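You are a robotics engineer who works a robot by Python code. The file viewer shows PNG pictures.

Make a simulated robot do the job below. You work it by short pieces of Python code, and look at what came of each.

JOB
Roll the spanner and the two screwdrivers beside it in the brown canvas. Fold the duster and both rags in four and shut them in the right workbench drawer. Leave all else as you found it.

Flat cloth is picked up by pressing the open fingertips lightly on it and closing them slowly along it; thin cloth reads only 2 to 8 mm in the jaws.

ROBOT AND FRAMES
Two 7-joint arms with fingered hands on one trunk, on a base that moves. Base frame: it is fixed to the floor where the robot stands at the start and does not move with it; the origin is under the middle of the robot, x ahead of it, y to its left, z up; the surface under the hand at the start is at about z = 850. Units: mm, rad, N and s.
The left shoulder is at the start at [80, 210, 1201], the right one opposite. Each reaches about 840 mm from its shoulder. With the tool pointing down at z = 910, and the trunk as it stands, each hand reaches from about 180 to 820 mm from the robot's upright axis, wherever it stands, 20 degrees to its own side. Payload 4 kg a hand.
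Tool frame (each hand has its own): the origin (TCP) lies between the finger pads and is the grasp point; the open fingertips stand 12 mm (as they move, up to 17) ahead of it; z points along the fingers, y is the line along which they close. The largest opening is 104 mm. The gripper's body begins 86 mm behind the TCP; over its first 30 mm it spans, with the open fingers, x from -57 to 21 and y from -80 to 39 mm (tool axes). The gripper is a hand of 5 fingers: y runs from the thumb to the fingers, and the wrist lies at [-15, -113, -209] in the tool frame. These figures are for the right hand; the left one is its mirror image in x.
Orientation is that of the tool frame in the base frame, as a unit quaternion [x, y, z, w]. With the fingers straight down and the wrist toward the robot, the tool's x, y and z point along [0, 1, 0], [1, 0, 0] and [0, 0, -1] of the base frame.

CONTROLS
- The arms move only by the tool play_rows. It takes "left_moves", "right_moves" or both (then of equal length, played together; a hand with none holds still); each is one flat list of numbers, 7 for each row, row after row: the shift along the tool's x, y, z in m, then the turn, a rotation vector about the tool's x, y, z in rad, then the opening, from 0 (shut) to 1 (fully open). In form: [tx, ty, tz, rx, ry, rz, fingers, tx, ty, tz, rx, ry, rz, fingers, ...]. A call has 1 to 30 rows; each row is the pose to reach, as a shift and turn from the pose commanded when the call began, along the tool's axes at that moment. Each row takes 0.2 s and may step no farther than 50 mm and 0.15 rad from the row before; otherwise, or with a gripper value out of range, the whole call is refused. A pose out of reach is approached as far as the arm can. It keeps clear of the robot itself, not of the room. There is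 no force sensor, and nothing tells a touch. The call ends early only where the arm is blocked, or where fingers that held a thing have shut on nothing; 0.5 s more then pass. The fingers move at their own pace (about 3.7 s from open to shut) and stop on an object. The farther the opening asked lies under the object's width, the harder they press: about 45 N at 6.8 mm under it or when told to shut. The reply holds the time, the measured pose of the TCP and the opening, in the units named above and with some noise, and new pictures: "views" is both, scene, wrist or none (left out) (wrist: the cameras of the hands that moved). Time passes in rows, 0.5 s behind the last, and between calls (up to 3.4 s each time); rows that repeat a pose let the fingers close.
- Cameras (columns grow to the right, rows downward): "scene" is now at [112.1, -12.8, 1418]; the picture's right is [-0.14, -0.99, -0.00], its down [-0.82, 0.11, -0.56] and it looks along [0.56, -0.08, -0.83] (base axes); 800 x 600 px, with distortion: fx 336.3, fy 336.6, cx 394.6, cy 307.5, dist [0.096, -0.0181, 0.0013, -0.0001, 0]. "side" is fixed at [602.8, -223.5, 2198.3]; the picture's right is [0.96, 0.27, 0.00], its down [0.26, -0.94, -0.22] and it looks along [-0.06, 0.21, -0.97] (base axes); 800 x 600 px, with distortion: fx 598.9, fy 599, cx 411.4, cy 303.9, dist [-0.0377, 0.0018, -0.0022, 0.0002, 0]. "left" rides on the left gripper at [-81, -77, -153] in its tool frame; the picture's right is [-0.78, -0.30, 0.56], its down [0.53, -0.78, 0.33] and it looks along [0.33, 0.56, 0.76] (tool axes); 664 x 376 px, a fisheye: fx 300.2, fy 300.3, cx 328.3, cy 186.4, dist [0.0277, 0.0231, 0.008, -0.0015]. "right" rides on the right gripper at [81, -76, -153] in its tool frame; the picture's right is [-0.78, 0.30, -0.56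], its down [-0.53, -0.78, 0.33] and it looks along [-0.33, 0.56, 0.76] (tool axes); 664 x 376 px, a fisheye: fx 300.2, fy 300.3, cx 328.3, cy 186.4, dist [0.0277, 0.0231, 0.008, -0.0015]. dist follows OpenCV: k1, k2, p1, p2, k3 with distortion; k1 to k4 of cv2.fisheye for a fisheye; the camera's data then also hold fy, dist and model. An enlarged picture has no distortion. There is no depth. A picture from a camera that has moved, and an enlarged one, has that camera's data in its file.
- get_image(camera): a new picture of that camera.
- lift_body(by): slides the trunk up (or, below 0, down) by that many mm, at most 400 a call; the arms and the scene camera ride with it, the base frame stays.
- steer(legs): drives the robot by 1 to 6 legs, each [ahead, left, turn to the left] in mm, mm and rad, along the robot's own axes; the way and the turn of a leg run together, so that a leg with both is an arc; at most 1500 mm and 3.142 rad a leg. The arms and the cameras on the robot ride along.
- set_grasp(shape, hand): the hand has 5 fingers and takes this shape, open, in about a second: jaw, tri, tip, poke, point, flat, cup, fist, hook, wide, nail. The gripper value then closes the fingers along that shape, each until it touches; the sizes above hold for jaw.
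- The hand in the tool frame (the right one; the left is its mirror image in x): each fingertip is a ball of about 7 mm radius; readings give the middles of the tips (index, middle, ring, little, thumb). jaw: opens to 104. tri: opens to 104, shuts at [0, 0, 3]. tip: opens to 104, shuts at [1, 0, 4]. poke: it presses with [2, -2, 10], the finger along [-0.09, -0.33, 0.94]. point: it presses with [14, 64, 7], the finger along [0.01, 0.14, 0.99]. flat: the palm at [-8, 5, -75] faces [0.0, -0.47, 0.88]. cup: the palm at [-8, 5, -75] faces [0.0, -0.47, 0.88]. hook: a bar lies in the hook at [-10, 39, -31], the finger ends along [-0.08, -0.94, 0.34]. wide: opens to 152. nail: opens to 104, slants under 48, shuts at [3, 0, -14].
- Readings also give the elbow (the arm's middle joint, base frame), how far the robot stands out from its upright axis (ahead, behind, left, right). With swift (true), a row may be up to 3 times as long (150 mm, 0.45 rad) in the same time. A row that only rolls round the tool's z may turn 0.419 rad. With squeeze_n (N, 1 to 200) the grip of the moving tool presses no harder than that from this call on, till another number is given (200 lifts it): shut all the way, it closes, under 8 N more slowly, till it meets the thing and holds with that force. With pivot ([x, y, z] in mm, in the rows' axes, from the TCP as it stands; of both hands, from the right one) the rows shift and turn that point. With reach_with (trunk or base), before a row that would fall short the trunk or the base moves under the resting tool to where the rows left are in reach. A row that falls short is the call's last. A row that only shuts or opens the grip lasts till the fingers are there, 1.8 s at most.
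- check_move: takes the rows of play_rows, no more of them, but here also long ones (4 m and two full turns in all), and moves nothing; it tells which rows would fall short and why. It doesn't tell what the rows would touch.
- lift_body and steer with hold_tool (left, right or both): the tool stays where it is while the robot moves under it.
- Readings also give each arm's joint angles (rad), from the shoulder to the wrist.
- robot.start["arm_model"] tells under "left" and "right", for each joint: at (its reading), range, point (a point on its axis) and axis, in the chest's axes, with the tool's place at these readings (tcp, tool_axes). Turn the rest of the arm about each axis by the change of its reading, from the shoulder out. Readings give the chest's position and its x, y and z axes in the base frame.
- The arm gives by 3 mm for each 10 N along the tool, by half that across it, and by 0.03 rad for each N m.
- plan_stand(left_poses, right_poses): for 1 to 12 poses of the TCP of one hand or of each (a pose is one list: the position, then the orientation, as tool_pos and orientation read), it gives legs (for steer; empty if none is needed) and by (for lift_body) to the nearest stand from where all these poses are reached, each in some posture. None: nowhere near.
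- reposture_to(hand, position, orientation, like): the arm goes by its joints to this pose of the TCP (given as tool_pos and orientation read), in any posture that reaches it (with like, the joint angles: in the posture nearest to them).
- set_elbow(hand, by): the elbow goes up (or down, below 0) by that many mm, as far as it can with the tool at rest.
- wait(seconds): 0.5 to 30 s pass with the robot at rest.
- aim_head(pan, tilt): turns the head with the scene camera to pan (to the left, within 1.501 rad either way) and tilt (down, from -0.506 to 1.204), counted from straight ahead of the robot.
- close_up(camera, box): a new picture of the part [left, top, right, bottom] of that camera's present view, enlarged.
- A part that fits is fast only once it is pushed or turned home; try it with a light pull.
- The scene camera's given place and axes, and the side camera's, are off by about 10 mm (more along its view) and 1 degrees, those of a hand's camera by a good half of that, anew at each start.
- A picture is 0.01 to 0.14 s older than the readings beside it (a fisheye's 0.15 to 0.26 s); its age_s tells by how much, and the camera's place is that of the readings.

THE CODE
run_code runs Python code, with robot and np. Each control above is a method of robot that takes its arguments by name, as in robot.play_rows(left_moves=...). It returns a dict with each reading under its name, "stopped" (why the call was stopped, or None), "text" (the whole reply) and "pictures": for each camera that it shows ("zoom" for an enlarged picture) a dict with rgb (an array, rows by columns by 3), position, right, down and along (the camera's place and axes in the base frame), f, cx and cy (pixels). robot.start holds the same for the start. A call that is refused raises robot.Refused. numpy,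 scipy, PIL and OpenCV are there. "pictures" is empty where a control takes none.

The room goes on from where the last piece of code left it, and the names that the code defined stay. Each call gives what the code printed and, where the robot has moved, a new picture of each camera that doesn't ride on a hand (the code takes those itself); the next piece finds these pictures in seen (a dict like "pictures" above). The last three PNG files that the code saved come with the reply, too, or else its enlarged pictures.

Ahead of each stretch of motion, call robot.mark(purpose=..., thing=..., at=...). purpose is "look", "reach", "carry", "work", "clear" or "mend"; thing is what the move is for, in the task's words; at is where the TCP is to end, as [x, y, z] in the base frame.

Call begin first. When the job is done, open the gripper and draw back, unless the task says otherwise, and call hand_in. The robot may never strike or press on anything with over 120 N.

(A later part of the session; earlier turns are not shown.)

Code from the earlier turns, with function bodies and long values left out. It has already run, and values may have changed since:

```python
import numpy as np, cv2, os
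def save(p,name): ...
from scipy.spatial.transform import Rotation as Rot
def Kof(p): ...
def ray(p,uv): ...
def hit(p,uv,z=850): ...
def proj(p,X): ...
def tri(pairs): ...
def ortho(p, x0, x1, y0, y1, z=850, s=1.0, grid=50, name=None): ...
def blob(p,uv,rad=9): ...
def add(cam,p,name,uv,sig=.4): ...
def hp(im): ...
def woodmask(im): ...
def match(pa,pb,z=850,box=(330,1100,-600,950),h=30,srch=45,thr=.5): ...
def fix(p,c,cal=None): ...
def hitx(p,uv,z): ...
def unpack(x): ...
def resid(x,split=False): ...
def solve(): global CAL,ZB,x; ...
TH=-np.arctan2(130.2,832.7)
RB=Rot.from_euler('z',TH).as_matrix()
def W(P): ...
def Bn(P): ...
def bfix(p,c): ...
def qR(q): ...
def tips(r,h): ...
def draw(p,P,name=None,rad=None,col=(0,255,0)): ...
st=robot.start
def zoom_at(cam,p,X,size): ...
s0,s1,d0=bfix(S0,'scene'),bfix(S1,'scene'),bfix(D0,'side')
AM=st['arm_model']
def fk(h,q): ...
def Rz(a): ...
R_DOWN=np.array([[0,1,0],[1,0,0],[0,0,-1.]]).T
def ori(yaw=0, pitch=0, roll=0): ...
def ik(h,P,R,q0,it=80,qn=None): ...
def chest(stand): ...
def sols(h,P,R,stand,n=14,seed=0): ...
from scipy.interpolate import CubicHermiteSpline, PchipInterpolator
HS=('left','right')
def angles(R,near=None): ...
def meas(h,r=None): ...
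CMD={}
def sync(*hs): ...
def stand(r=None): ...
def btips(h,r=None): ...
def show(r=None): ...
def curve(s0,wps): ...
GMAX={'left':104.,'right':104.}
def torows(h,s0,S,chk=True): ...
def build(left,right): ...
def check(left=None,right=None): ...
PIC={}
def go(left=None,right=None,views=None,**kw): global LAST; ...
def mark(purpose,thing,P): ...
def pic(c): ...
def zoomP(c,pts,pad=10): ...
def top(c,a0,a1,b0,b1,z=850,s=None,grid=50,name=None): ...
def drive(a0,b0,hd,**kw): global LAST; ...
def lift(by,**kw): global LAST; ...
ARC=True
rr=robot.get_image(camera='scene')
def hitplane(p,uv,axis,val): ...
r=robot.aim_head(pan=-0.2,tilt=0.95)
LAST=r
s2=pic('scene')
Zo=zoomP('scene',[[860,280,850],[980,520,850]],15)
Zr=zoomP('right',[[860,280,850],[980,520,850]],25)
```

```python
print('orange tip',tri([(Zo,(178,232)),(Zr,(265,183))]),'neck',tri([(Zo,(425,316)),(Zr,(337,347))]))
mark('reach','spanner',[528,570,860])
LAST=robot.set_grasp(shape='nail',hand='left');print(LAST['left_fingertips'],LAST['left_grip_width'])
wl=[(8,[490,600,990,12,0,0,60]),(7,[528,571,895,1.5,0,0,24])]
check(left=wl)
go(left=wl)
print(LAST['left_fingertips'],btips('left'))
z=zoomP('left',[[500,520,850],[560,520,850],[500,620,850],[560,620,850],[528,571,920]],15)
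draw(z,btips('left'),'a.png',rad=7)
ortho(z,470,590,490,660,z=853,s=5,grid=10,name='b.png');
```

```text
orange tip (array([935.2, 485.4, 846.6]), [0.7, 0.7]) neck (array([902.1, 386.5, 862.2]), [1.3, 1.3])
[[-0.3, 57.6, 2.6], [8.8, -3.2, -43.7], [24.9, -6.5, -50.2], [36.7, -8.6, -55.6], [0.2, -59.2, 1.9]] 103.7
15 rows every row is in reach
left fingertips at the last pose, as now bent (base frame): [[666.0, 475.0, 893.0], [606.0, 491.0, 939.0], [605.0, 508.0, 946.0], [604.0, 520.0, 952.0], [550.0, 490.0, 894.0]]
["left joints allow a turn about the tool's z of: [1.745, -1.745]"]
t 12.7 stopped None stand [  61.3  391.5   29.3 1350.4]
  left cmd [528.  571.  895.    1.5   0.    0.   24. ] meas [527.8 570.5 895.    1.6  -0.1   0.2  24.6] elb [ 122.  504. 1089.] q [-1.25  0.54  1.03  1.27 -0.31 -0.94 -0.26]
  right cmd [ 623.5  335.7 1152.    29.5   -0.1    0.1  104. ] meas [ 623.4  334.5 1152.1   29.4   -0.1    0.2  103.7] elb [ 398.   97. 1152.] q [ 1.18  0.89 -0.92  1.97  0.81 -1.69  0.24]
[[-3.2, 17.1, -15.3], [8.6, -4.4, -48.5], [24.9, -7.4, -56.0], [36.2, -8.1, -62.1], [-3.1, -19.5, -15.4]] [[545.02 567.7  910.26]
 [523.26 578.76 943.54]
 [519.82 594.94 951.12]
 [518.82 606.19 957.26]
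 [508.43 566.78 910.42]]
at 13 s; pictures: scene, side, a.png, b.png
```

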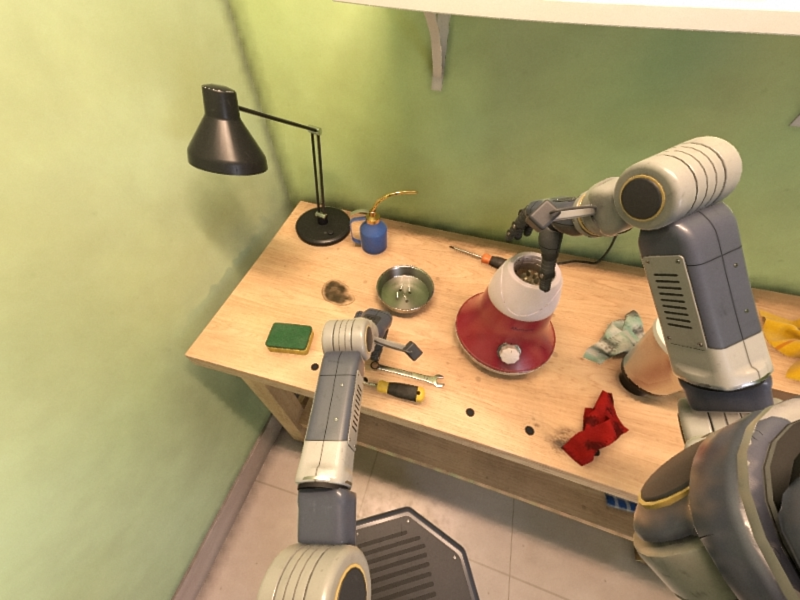

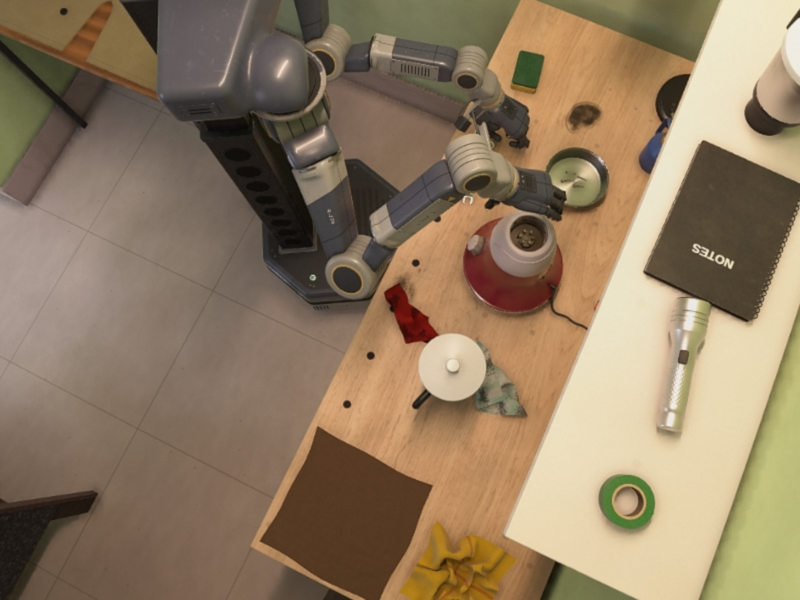

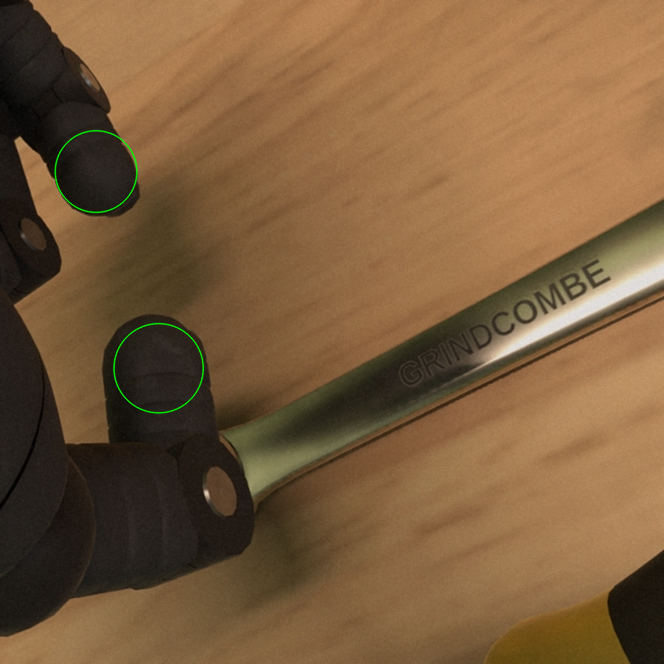

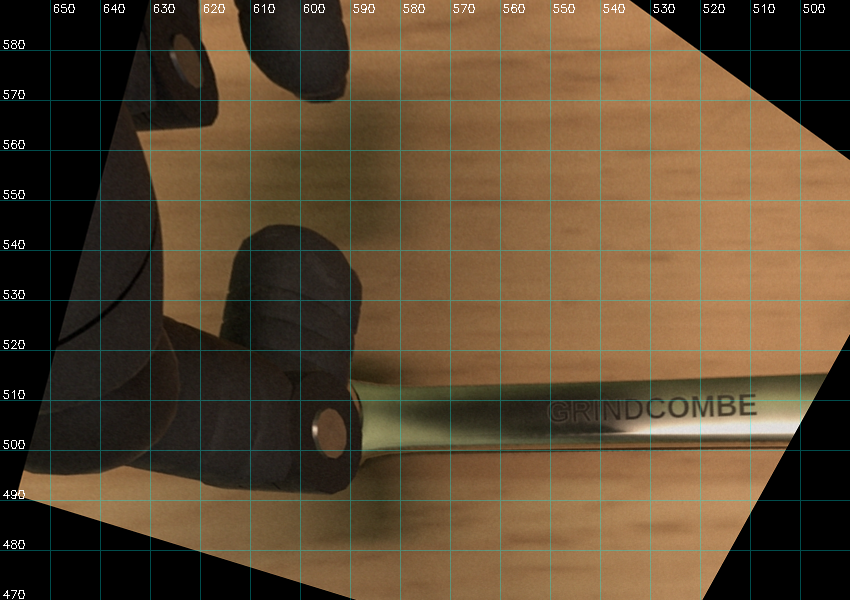

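```python
print('thumb joint',hitplane(z,[(219,491),(250,545),(215,565),(252,500)],1,558), 'index joint',hitplane(z,[(88,80),(108,108)],1,558))
p1=top('scene',420,560,410,650,z=853,s=4,grid=20,name='a.png')
zz=zoomP('right',[[450,450,850],[560,450,850],[450,620,850],[560,620,850],[528,571,990]],15);draw(zz,btips('left'),'b.png',rad=7)
zz2=zoomP('left',[[430,420,850],[560,420,850],[430,620,850],[560,620,850],[528,571,950]],15);draw(zz2,btips('left'),'c.png',rad=7);
```

```text
thumb joint [[485.5 558.  919.7]
 [478.6 558.  915.9]
 [476.  558.  926.2]
 [484.8 558.  911.4]] index joint [[553.7 558.  921.1]
 [549.5 558.  917.4]]
at 13 s; pictures: a.png, b.png, c.png
```

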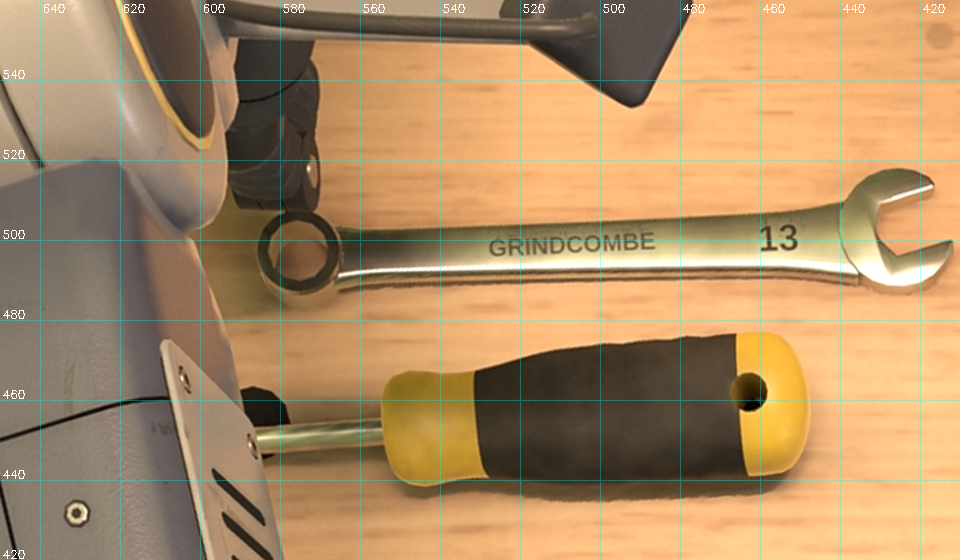

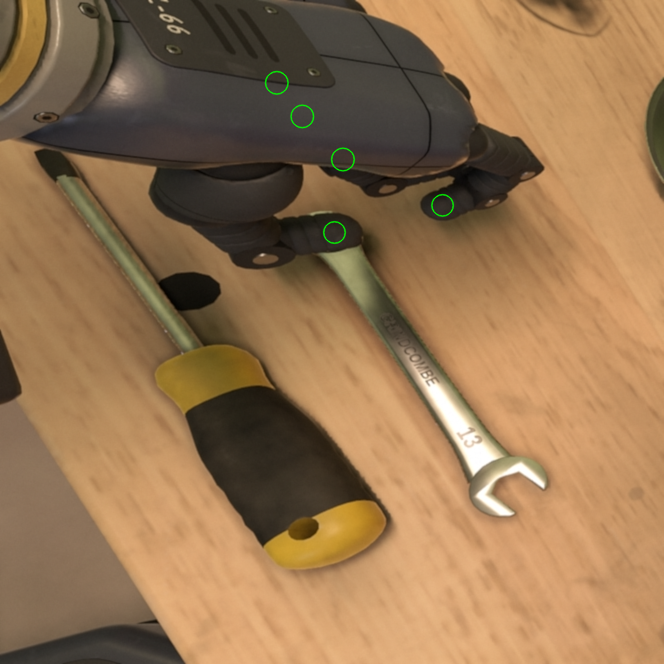

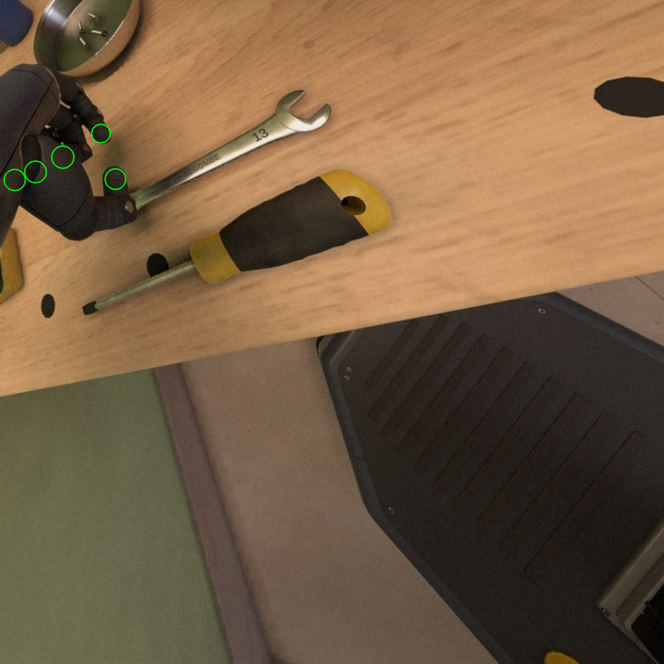

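```python
def pts_arm(h,q,stn):
    c,Rc=chest(stn);p,R,pts,ax=fk(h,q);pts=pts@Rc.T+c;p=Rc@p+c;R=Rc@R;sx=1 if h=='right' else -1
    L=[]
    def seg(a,b,r,n=6):
        for t in np.linspace(0,1,n): L.append(list(a+(b-a)*t)+[r])
    seg(pts[1],pts[3],55);seg(pts[3],pts[5],50)
    T=lambda x_,y_,z_:p+R@np.array([sx*x_,y_,z_])
    seg(pts[5],T(-15,-45,-115),42,4);seg(T(0,-45,-115),T(0,20,-65),25,4);seg(T(-35,-45,-115),T(-35,20,-65),25,4)
    seg(T(81,-76,-153),T(20,-90,-175),24,3);seg(T(0,-45,-60),T(0,-30,0),12,3);seg(T(0,45,-40),T(0,30,0),12,3);seg(T(-40,45,-40),T(-40,30,-15),12,3)
    return np.array(L)
def cyl_d(L,a,b,r0,r1,z0,z1):
    zz=np.linspace(z0,z1,15);rr=np.linspace(r0,r1,15);d=np.hypot(L[:,0]-a,L[:,1]-b)
    return (np.hypot(np.maximum(d[:,None]-rr,0),L[:,2:3]-zz).min(1)-L[:,3]).min()
def clear_(L):
    o={'mixer':min(cyl_d(L,661,314,118,82,850,940),cyl_d(L,661,314,82,58,940,1095)),
       'jar':min(cyl_d(L,630,17,45,66,850,1040),cyl_d(L,630,17,15,15,1040,1060),cyl_d(L,598,-72,14,14,900,1020)),
       'lamp':cyl_d(L,700,912,80,45,1180,1300),'oil':min(cyl_d(L,880,705,48,30,850,1000),cyl_d(L,900,630,50,50,1010,1040)),
       'wall':(1003-L[:,0]-L[:,3]).min(),'shelf':(np.hypot(np.maximum(770-L[:,0],0),np.maximum(1385-L[:,2],0))-L[:,3]).min(),
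       'bench':(np.hypot(np.maximum(400-L[:-9,0],0),np.maximum(L[:-9,2]-850,0))-L[:-9,3]).min()}
    return o
def simul(left=None,right=None,stn=None,q0=None,s0=None):
    stn=stn or stand();C,n=build(left,right);c,Rc=chest(stn);LL={}
    for h in HS:
        q=np.array((q0 or {}).get(h,LAST[h+'_joint angles']));LL[h]=[];worst={};em=0;lo,hi=np.array(AM[h]['range']).T;mg=9
        for s in (C[h] if h in C else [None]*n):
            if s is not None:
                q,e=ik(h,Rc.T@(s[:3]-c),Rc.T@ori(*s[3:6]),q);em=max(em,e)
            mg=min(mg,np.minimum(q-lo,hi-q).min())
            L=pts_arm(h,q,stn);LL[h].append(L)
            for k,v in clear_(L).items(): worst[k]=min(worst.get(k,1e9),v)
        print(h,'err',round(em,3),'margin',round(mg,2),{k:int(v) for k,v in worst.items() if v<120},'q',q.round(2),'elb',L[5,:3].round())
    print('arm-arm',int(min((np.linalg.norm(A[:,None,:3]-B[None,:,:3],axis=2)-A[:,None,3]-B[None,:,3]).min() for A,B in zip(LL['left'],LL['right']))))
wl=[(10,[480,725,935,0,0,0,24])]
wr=[(9,[500,375,1150,85,0,0,80]),(10,[452,470,1040,150,0,0,58]),(7,[454.5,499,915,183,0,0,52])]
simul(wl,wr);check(wl,wr)
p2=pic('side');print(np.abs(p2['rgb'].astype(int)-pic('side')['rgb']).mean())
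top('scene',420,560,410,650,z=853,s=4,grid=20,name='a.png');
```

```text
left err 0.0 margin 0.64 {'bench': 87} q [-0.9   0.5   1.07  1.47 -0.02 -1.22 -0.74] elb [ 145.  546. 1083.]
right err 0.0 margin 0.21 {'mixer': 44, 'bench': 105} q [ 0.45  0.86 -1.36  1.11  1.42 -1.73 -2.04] elb [ 458.  241. 1153.]
arm-arm 82
26 rows every row is in reach
left fingertips at the last pose, as now bent (base frame): [[600.0, 636.0, 951.0], [582.0, 651.0, 984.0], [582.0, 667.0, 992.0], [582.0, 678.0, 998.0], [566.0, 642.0, 952.0]]
right fingertips at the last pose, as now bent (base frame): [[466.0, 423.0, 913.0], [467.0, 440.0, 912.0], [469.0, 457.0, 916.0], [472.0, 471.0, 935.0], [583.0, 416.0, 914.0]]
0.7284013888888888
at 13 s; pictures: scene, side, a.png
```

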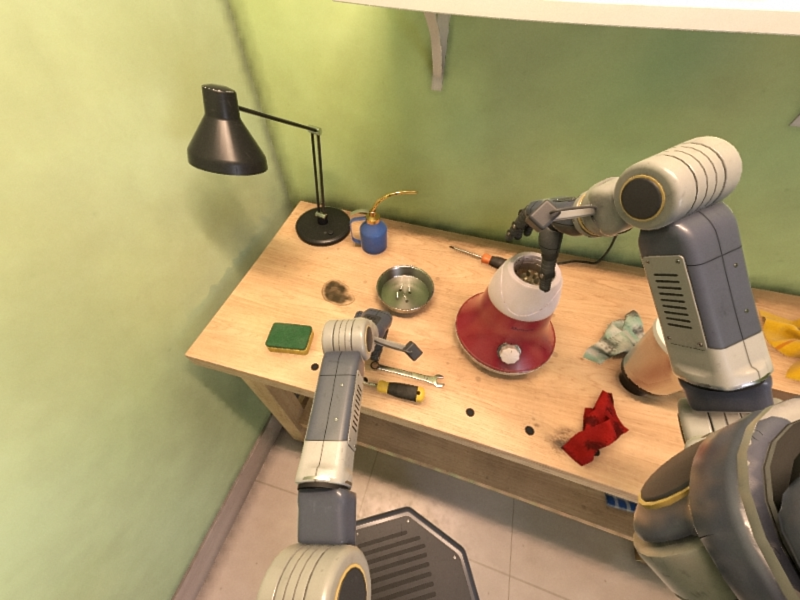

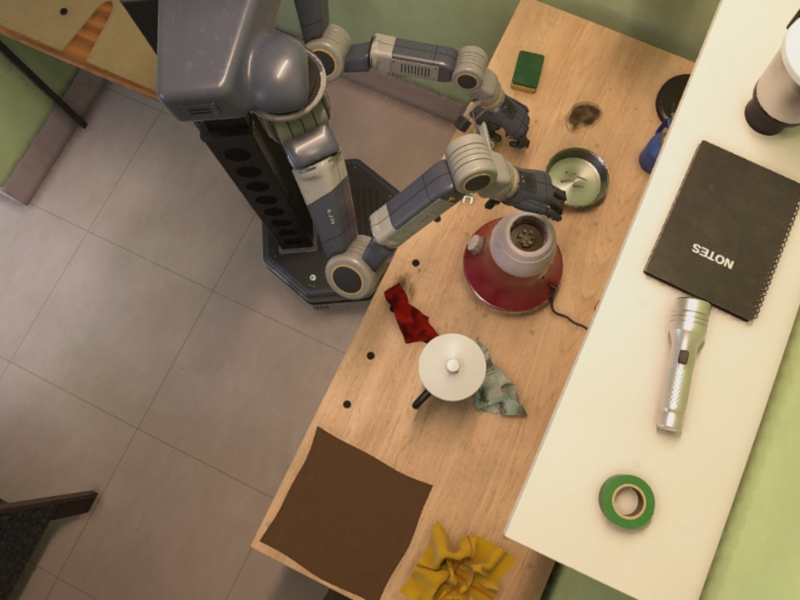

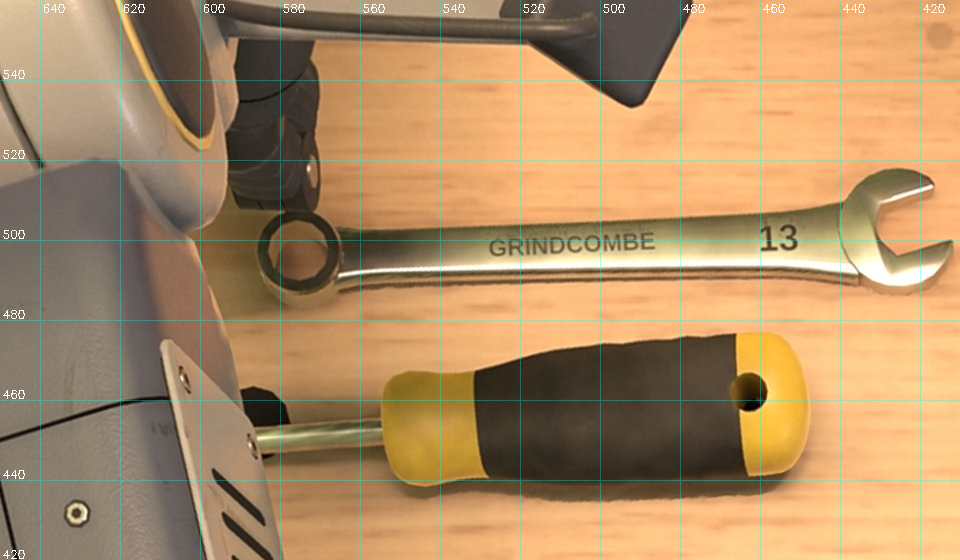

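```python
mark('reach','yellow screwdriver',[454.5,499,867])
go(wl,wr)
print(LAST['right_fingertips'],btips('right'))
p=top('right',400,540,410,600,z=866,s=4,grid=10,name='a.png');draw(p,btips('right'),'b.png',rad=7);
```

```text
["left joints allow a turn about the tool's z of: [2.094, -2.793]", "right joints allow a turn about the tool's z of: [4.538, -1.396]"]
t 19.2 stopped None stand [  61.1  393.    29.3 1350.8]
  left cmd [480. 725. 935.   0.   0.   0.  24.] meas [479.  723.9 935.7   0.1  -0.1   0.1  23.2] elb [ 140.  545. 1082.] q [-0.92  0.49  1.07  1.49 -0.02 -1.22 -0.72]
  right cmd [454.5 499.  915.  183.    0.    0.   52. ] meas [453.4 498.5 916.  183.   -0.1  -0.1  52.4] elb [ 458.  238. 1154.] q [ 0.48  0.87 -1.38  1.14  1.43 -1.73 -2.03]
[[6.0, 33.3, 2.7], [-11.2, 32.8, 4.4], [-27.8, 34.0, -0.5], [-42.5, 35.2, -12.4], [0.1, -33.8, 2.8]] [[420.49 490.82 913.25]
 [420.1  508.02 911.57]
 [418.03 524.53 916.5 ]
 [416.06 539.13 928.42]
 [487.19 500.19 913.25]]
at 19 s; pictures: scene, side, a.png, b.png
```

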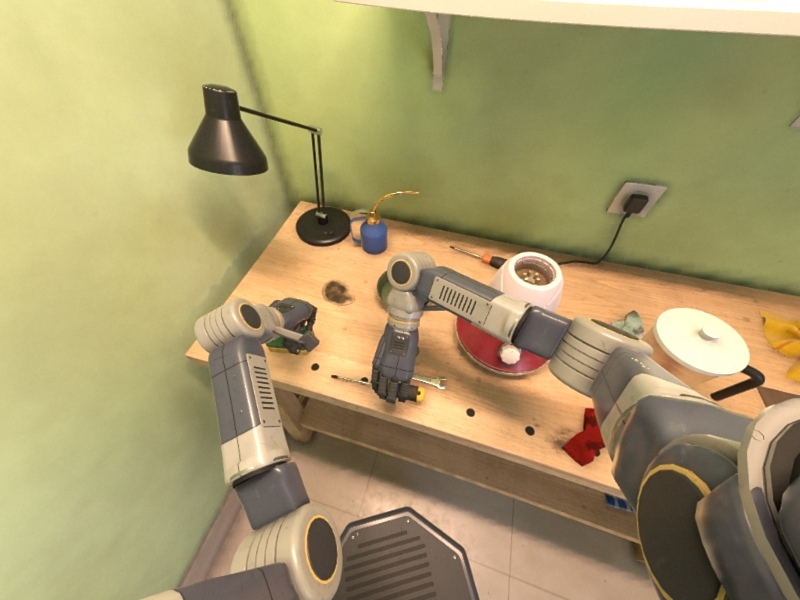

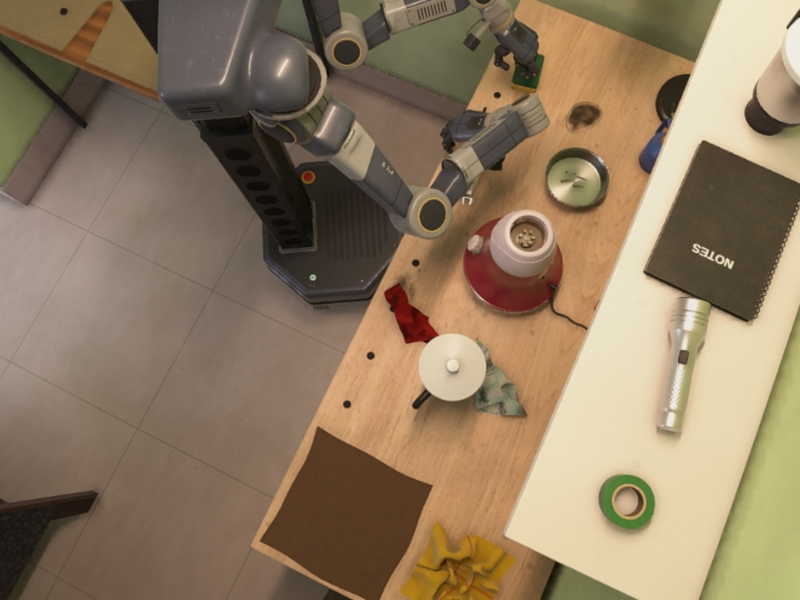

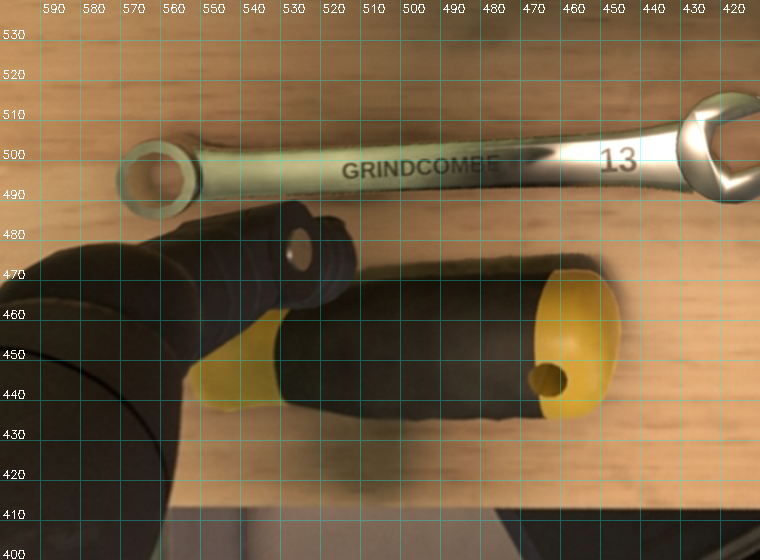

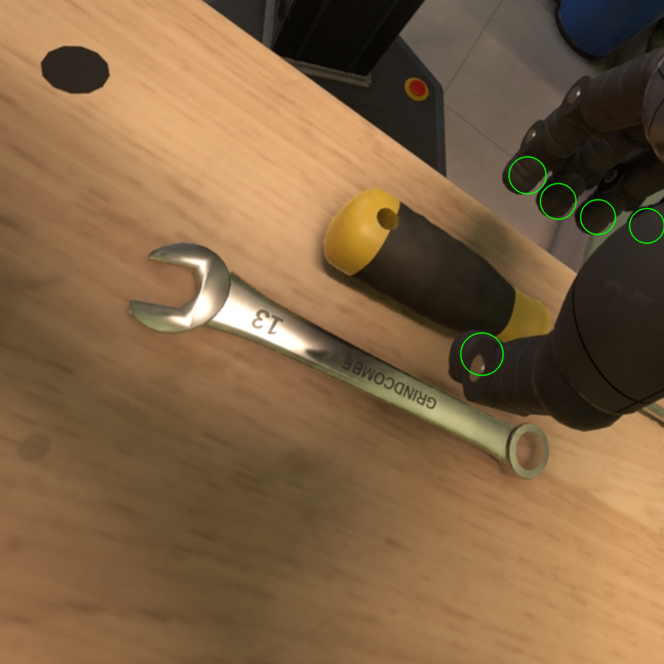

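```python
go(right=[(5,[454.8,499.5,866.5,183,0,0,47])])
go(right=[(1,[None]*6+[0])],squeeze_n=22)
print(btips('right'))
save(pic('right'),'a.png')
```

```text
["right joints allow a turn about the tool's z of: [4.538, -1.396]"]
t 20.7 stopped None stand [  61.1  393.1   29.3 1351.1]
  left cmd [480. 725. 935.   0.   0.   0.  24.] meas [479.  724.1 935.6   0.1  -0.1   0.2  23.2] elb [ 140.  545. 1082.] q [-0.92  0.49  1.07  1.48 -0.02 -1.22 -0.72]
  right cmd [454.8 499.5 866.5 183.    0.    0.   47. ] meas [453.5 499.  867.2 183.   -0.2  -0.   47.5] elb [ 450.  249. 1146.] q [ 0.43  0.83 -1.41  1.    1.41 -1.63 -2.13]
["right joints allow a turn about the tool's z of: [4.538, -1.396]"]
t 22.4 stopped None stand [  61.1  393.1   29.3 1351.1]
  left cmd [480. 725. 935.   0.   0.   0.  24.] meas [479.  724.1 935.7   0.1  -0.1   0.2  23.2] elb [ 140.  545. 1082.] q [-0.92  0.49  1.07  1.48 -0.02 -1.22 -0.72]
  right cmd [454.8 499.5 866.5 183.    0.    0.    0. ] meas [453.4 499.1 867.9 183.   -0.1  -0.1  23.8] elb [ 450.  249. 1146.] q [ 0.43  0.83 -1.41  1.    1.41 -1.63 -2.13]
[[434.77 492.27 863.37]
 [433.96 509.85 864.89]
 [435.71 526.26 867.62]
 [435.28 541.94 879.84]
 [475.31 498.38 865.33]]
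at 22 s; pictures: scene, side, a.png
```

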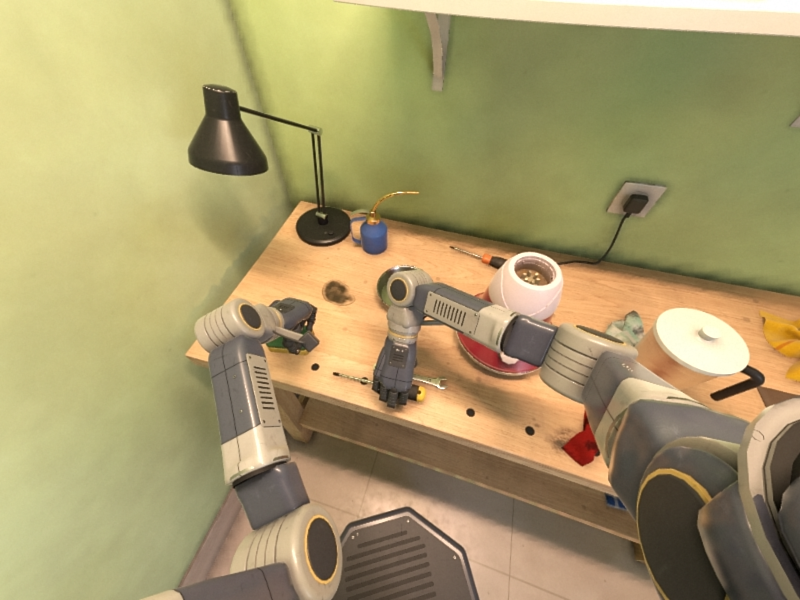

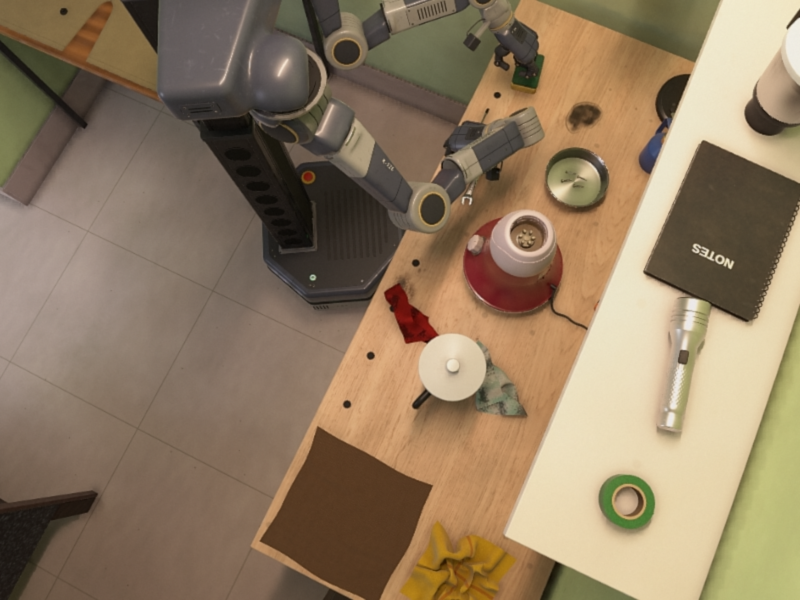

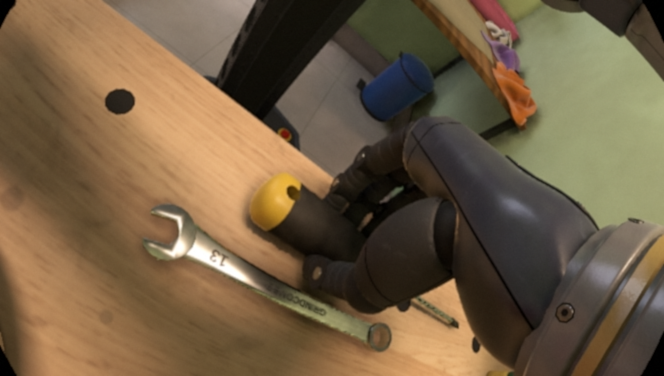

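```python
r_=robot.close_up(camera='right',box=[340,0,580,160]);save(r_['pictures']['zoom'],'a.png')
r_=robot.close_up(camera='right',box=[220,120,470,370]);save(r_['pictures']['zoom'],'b.png')
wr=[(4,[452,498,915,180,0,0]),(10,[390,440,990,105,0,0]),(13,[430,285,980,20,0,0])]
wl=[(12,[480,725,935,0,0,0,24]),(15,[499.7,499,885,2.2,0,0,24])]
simul(wl,wr);check(wl,wr)
```

```text
left err 0.0 margin 0.39 {'mixer': 103, 'bench': 75} q [-1.48  0.48  1.04  1.29 -0.43 -0.91  0.03] elb [  86.  498. 1081.]
right err 0.042 margin 0.05 {'mixer': 62, 'bench': 65} q [ 1.82  1.36 -2.52  2.36  0.01 -0.92  1.37] elb [ 297.  -40. 1304.]
arm-arm 74
Traceback (most recent call last):
  File "code22", line 6, in <module>
    simul(wl,wr);check(wl,wr)
                 ~~~~~^^^^^^^
  File "code14", line 55, in check
    for h in C: torows(h,CMD[h],C[h])
                ~~~~~~^^^^^^^^^^^^^^^
  File "code14", line 44, in torows
    if chk: assert dp<49.5 and dr<.149,('step',h,dp,dr,s)
                   ^^^^^^^^^^^^^^^^^^^
AssertionError: ('step', 'right', np.float64(14.327110001830388), 0.15421632235145488, array([419.59, 477.83, 964.49, 149.73,   0.  ,   0.  ,   0.  ]))
at 22 s; pictures: a.png, b.png
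```

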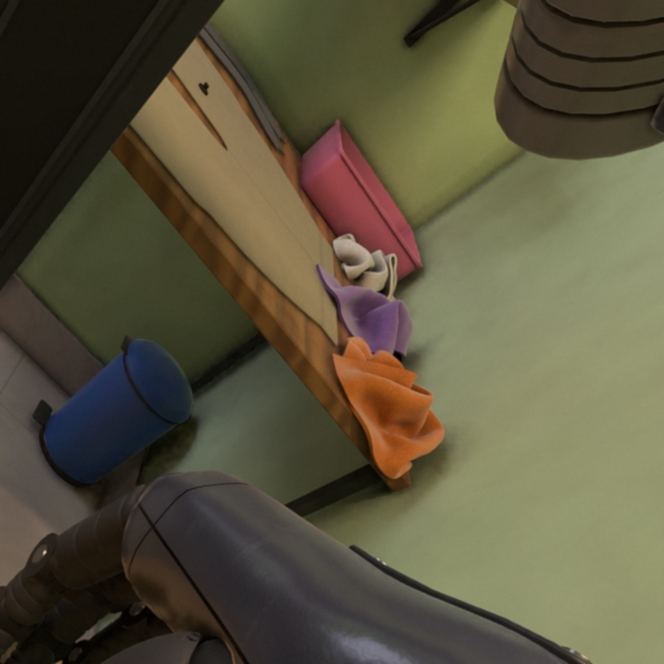

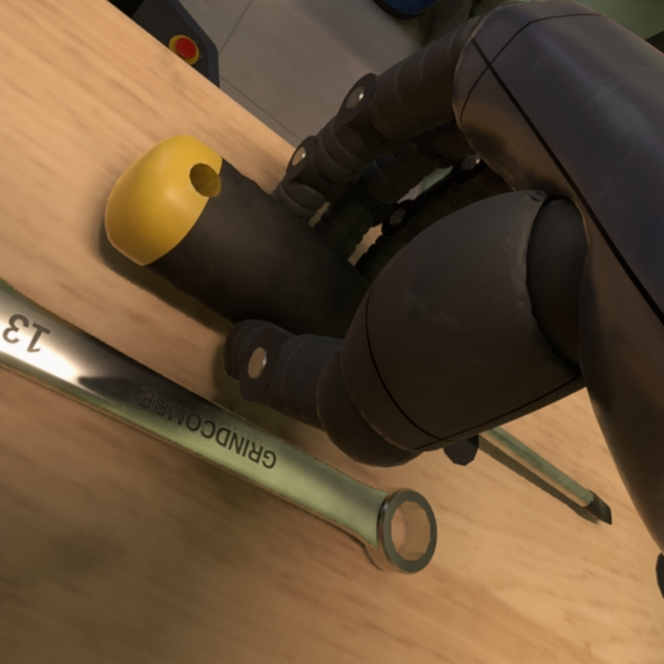

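```python
wr=[(5,[452,498,915,172,0,0]),(11,[425,420,965,98,0,0]),(14,[465,225,935,18,0,0])]
wl=[(14,[480,725,935,0,0,0,24]),(16,[499.7,499,885,2.2,0,0,24])]
simul(wl,wr);check(wl,wr)
```

```text
left err 0.0 margin 0.39 {'mixer': 103, 'bench': 75} q [-1.48  0.48  1.04  1.29 -0.43 -0.91  0.03] elb [  86.  498. 1081.]
right err 0.073 margin 0.05 {'mixer': 57, 'bench': 63} q [ 1.82  1.44 -2.52  2.12  0.04 -0.64  1.42] elb [ 298.  -43. 1329.]
arm-arm 96
30 rows every row is in reach
left fingertips at the last pose, as now bent (base frame): [[588.0, 410.0, 900.0], [566.0, 425.0, 933.0], [565.0, 441.0, 941.0], [565.0, 452.0, 948.0], [549.0, 416.0, 901.0]]
right fingertips at the last pose, as now bent (base frame): [[510.0, 159.0, 932.0], [513.0, 141.0, 933.0], [513.0, 125.0, 936.0], [515.0, 110.0, 948.0], [470.0, 149.0, 933.0]]
at 22 s; pictures: scene, side
```

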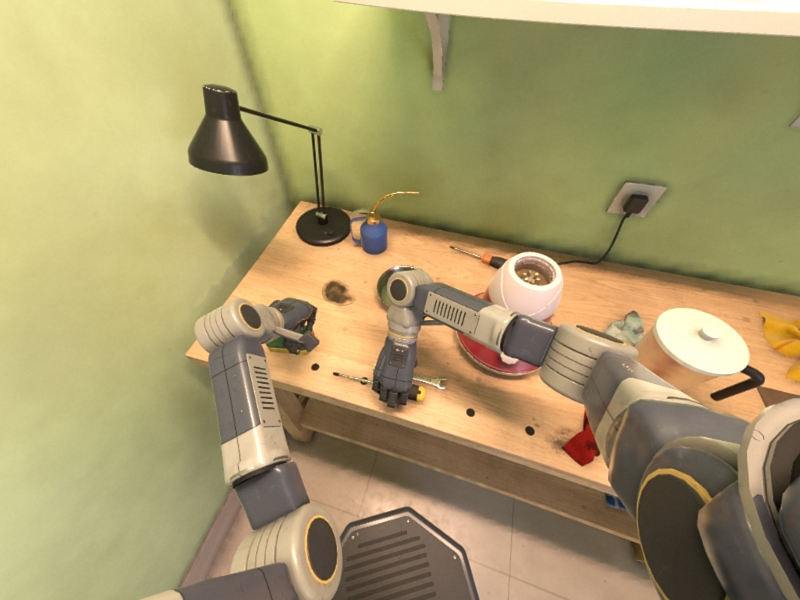

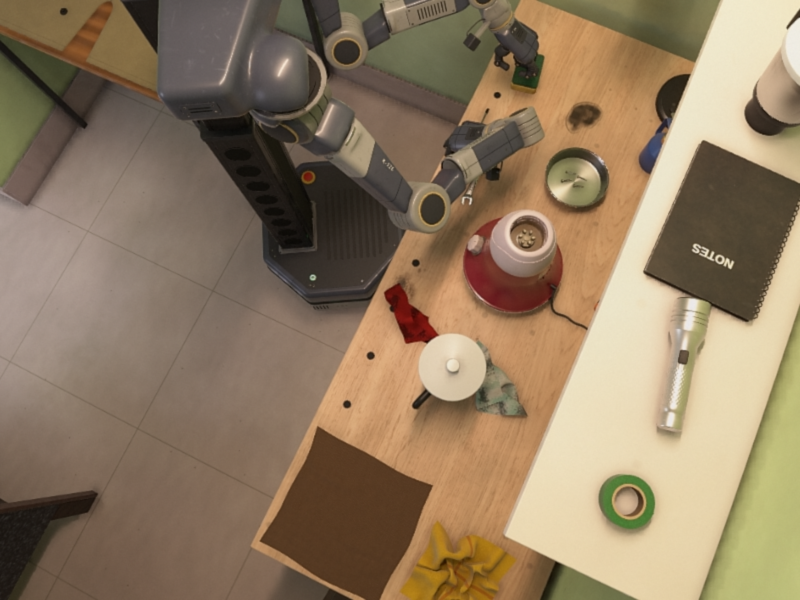

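```python
wr=[(5,[452,497,940,172,0,0]),(10,[470,440,1125,105,0,0]),(13,[590,290,1150,29,0,0])]
wl=[(12,[480,725,935,0,0,0,24]),(16,[499.7,499,885,2.2,0,0,24])]
simul(wl,wr);check(wl,wr)
mark('carry','yellow screwdriver',[590,290,1150])
go(wl,wr)
print(LAST['left_fingertips'],btips('left'))
p=top('left',450,550,400,600,z=853,s=5,grid=10,name='a.png');save(pic('right'),'b.png')
```

```text
left err 0.0 margin 0.39 {'mixer': 103, 'bench': 75} q [-1.48  0.48  1.04  1.29 -0.43 -0.91  0.03] elb [  86.  498. 1081.]
right err 0.0 margin 0.28 {'mixer': 41, 'bench': 66} q [ 1.4   0.83 -0.96  2.08  0.88 -1.71  0.15] elb [ 354.   73. 1141.]
arm-arm 75
28 rows every row is in reach
left fingertips at the last pose, as now bent (base frame): [[588.0, 410.0, 900.0], [566.0, 425.0, 933.0], [565.0, 441.0, 941.0], [565.0, 452.0, 948.0], [549.0, 416.0, 901.0]]
right fingertips at the last pose, as now bent (base frame): [[642.0, 207.0, 1147.0], [648.0, 190.0, 1148.0], [651.0, 174.0, 1151.0], [656.0, 160.0, 1163.0], [605.0, 189.0, 1148.0]]
["left joints allow a turn about the tool's z of: [2.094, -1.745]", "right joints allow a turn about the tool's z of: [0.698, -2.967]"]
t 29.0 stopped None stand [  60.9  391.    29.3 1350.8]
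  left cmd [499.7 499.  885.    2.2   0.    0.   24. ] meas [498.9 497.9 885.7   2.2   0.1   0.1  23.2] elb [  82.  494. 1082.] q [-1.5   0.49  1.07  1.31 -0.44 -0.91  0.02]
  right cmd [ 590.  290. 1150.   29.    0.    0.    0.] meas [ 588.3  289.6 1150.8   29.1    0.1    0.1   22.1] elb [ 353.   71. 1141.] q [ 1.41  0.84 -0.96  2.1   0.89 -1.72  0.16]
[[-2.1, 19.2, -14.4], [9.7, -3.6, -46.7], [25.0, -6.3, -55.2], [36.2, -8.1, -62.1], [-1.8, -20.2, -14.7]] [[518.11 496.57 900.12]
 [494.83 507.42 932.41]
 [491.52 522.59 940.93]
 [489.28 533.7  947.84]
 [478.73 495.33 900.37]]
at 29 s; pictures: scene, side, a.png, b.png
```

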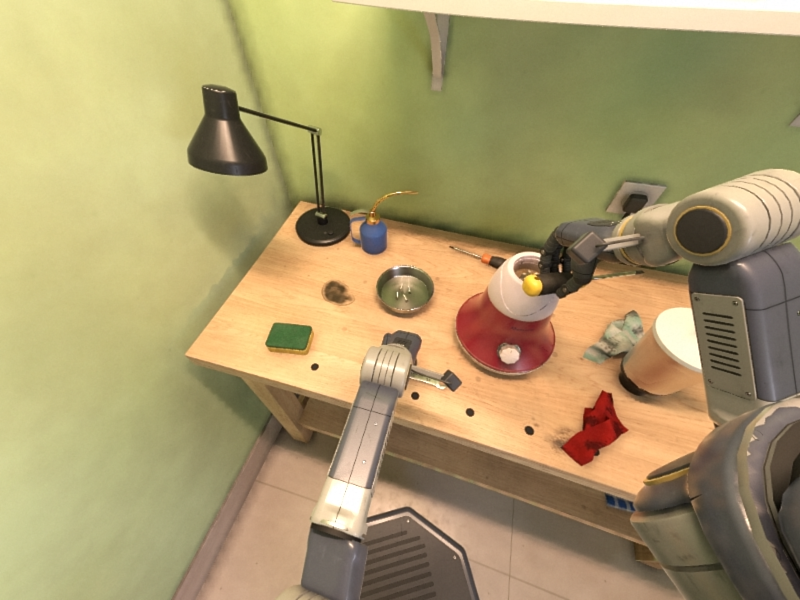

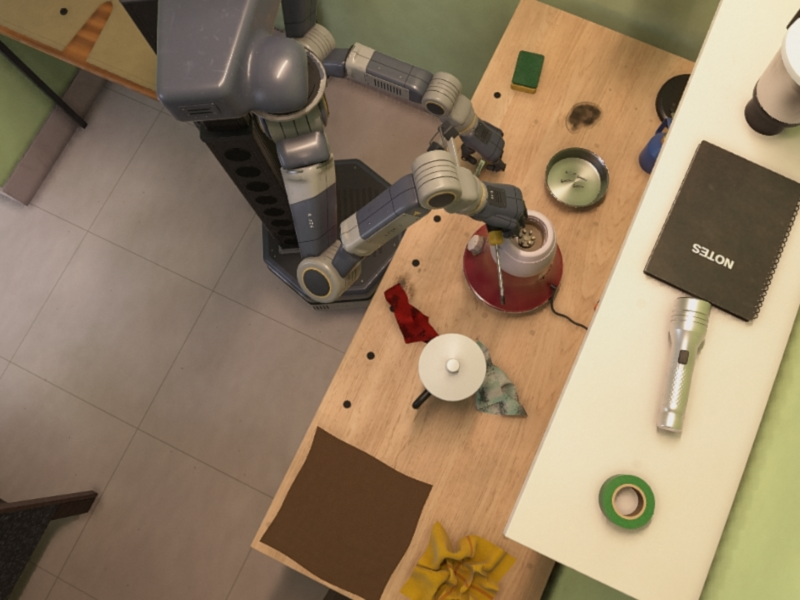

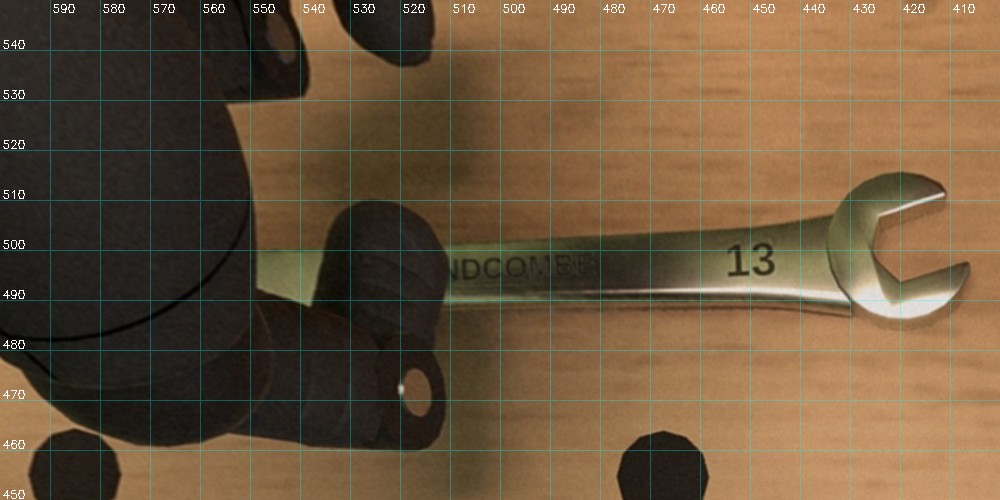

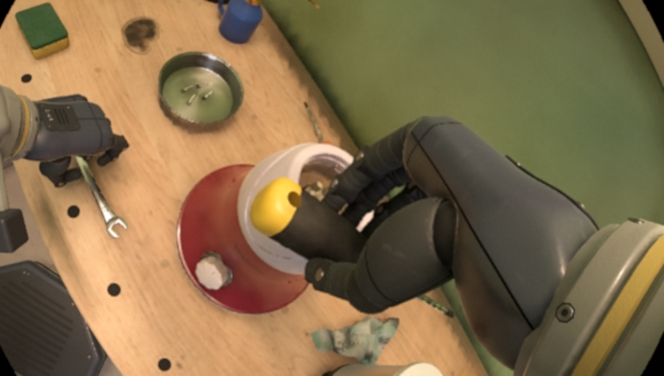

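```python
mark('reach','spanner',[497,494,842])
go(left=[(4,[498.2,494.5,850]),(3,[498.2,494.5,841])])
print(LAST['left_fingertips'],btips('left'))
z=zoomP('left',[[460,460,850],[540,460,850],[460,520,850],[540,520,850],[498,494,890]],5);draw(z,btips('left'),'a.png',rad=7);
```

```text
["left joints allow a turn about the tool's z of: [1.92, -1.571]"]
t 30.9 stopped None stand [  60.6  391.    29.3 1350.8]
  left cmd [498.2 494.5 841.    2.2   0.    0.   24. ] meas [497.  493.3 842.7   2.2   0.1   0.1  23.8] elb [  81.  500. 1078.] q [-1.48  0.46  1.07  1.17 -0.45 -0.78  0.07]
  right cmd [ 590.  290. 1150.   29.    0.    0.    0.] meas [ 588.1  289.6 1150.8   29.2    0.1    0.1   22.1] elb [ 353.   71. 1141.] q [ 1.4   0.84 -0.96  2.1   0.89 -1.72  0.16]
[[-2.5, 19.5, -13.6], [9.7, -3.6, -46.7], [25.0, -6.3, -55.2], [36.2, -8.1, -62.1], [-1.8, -20.2, -14.7]] [[516.53 491.54 856.32]
 [492.93 502.77 889.41]
 [489.62 517.94 897.93]
 [487.37 529.05 904.84]
 [476.83 490.68 857.37]]
at 31 s; pictures: scene, side, a.png
```

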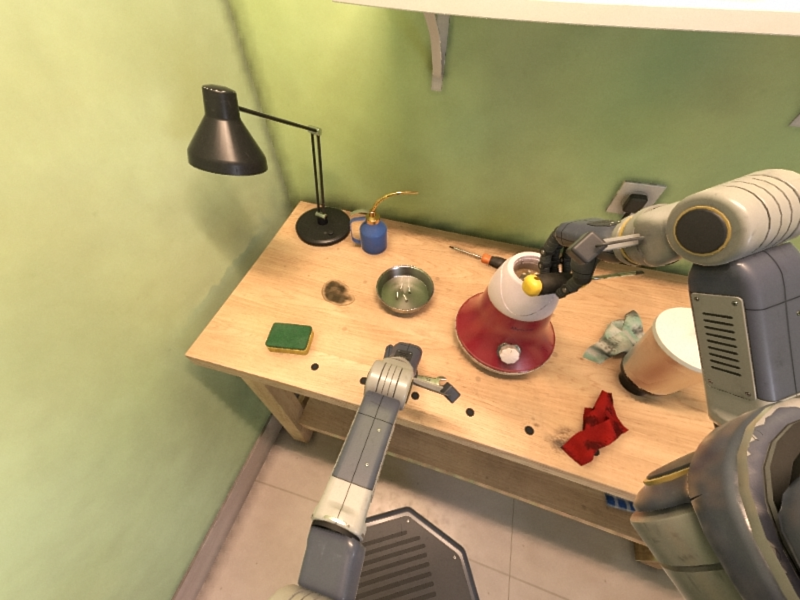

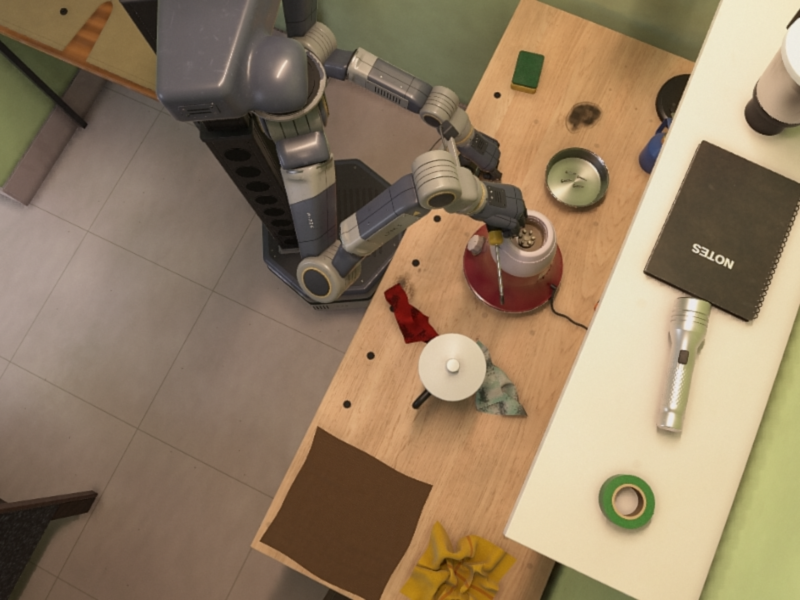

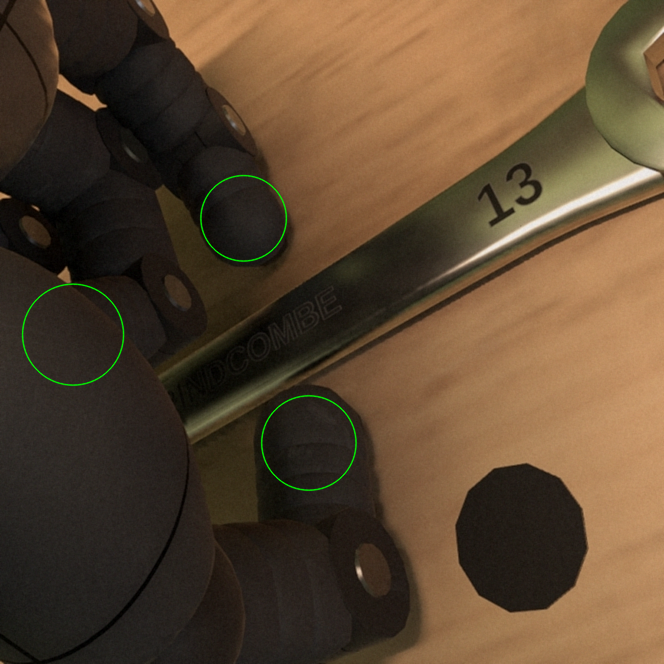

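```python
go(left=[(1,[None]*6+[0])],squeeze_n=7)
print(LAST['left_fingertips'],btips('left'))
z=zoomP('left',[[460,400,850],[540,400,850],[460,520,850],[540,520,850],[498,494,890]],5);save(z,'a.png')
mark('carry','spanner',[498,494,880])
go(left=[(5,[498.2,494.5,875])])
print(LAST['left_fingertips'])
z=zoomP('left',[[460,400,880],[540,400,880],[460,520,880],[540,520,880],[498,494,920]],15);save(z,'b.png')
z=zoomP('right',[[460,400,850],[540,400,880],[460,590,850],[540,590,880],[498,494,920]],15);save(z,'c.png')
```

```text
["left joints allow a turn about the tool's z of: [1.92, -1.571]"]
t 32.4 stopped None stand [  60.4  391.1   29.3 1350.8]
  left cmd [498.2 494.5 841.    2.2   0.    0.    0. ] meas [497.  493.6 842.8   2.2   0.2   0.1   9.7] elb [  81.  500. 1078.] q [-1.48  0.46  1.07  1.17 -0.45 -0.77  0.07]
  right cmd [ 590.  290. 1150.   29.    0.    0.    0.] meas [ 587.9  289.8 1151.    29.2    0.1    0.1   22.1] elb [ 353.   71. 1141.] q [ 1.4   0.84 -0.96  2.1   0.89 -1.72  0.16]
[[-3.5, 11.3, -13.6], [9.4, -3.7, -52.1], [25.6, -7.2, -60.5], [36.2, -8.2, -65.7], [-3.4, -13.0, -16.3]] [[508.39 490.52 856.44]
 [492.74 502.76 894.9 ]
 [488.57 518.79 903.31]
 [487.14 529.34 908.53]
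 [484.09 489.67 859.04]]
["left joints allow a turn about the tool's z of: [2.094, -1.745]"]
t 33.9 stopped None stand [  60.8  391.    29.3 1350.8]
  left cmd [498.2 494.5 875.    2.2   0.    0.    0. ] meas [496.4 493.  875.6   2.1   0.2   0.2   5.4] elb [  79.  498. 1079.] q [-1.5   0.47  1.05  1.28 -0.44 -0.88  0.06]
  right cmd [ 590.  290. 1150.   29.    0.    0.    0.] meas [ 588.2  289.7 1150.9   29.2    0.1    0.1   22.1] elb [ 353.   71. 1141.] q [ 1.4   0.84 -0.96  2.1   0.89 -1.72  0.16]
[[-4.2, 7.9, -14.9], [8.8, -1.4, -58.4], [24.9, -4.3, -65.6], [36.8, -5.9, -70.3], [-1.4, -13.0, -13.4]]
at 34 s; pictures: scene, side, a.png, b.png, c.png
```

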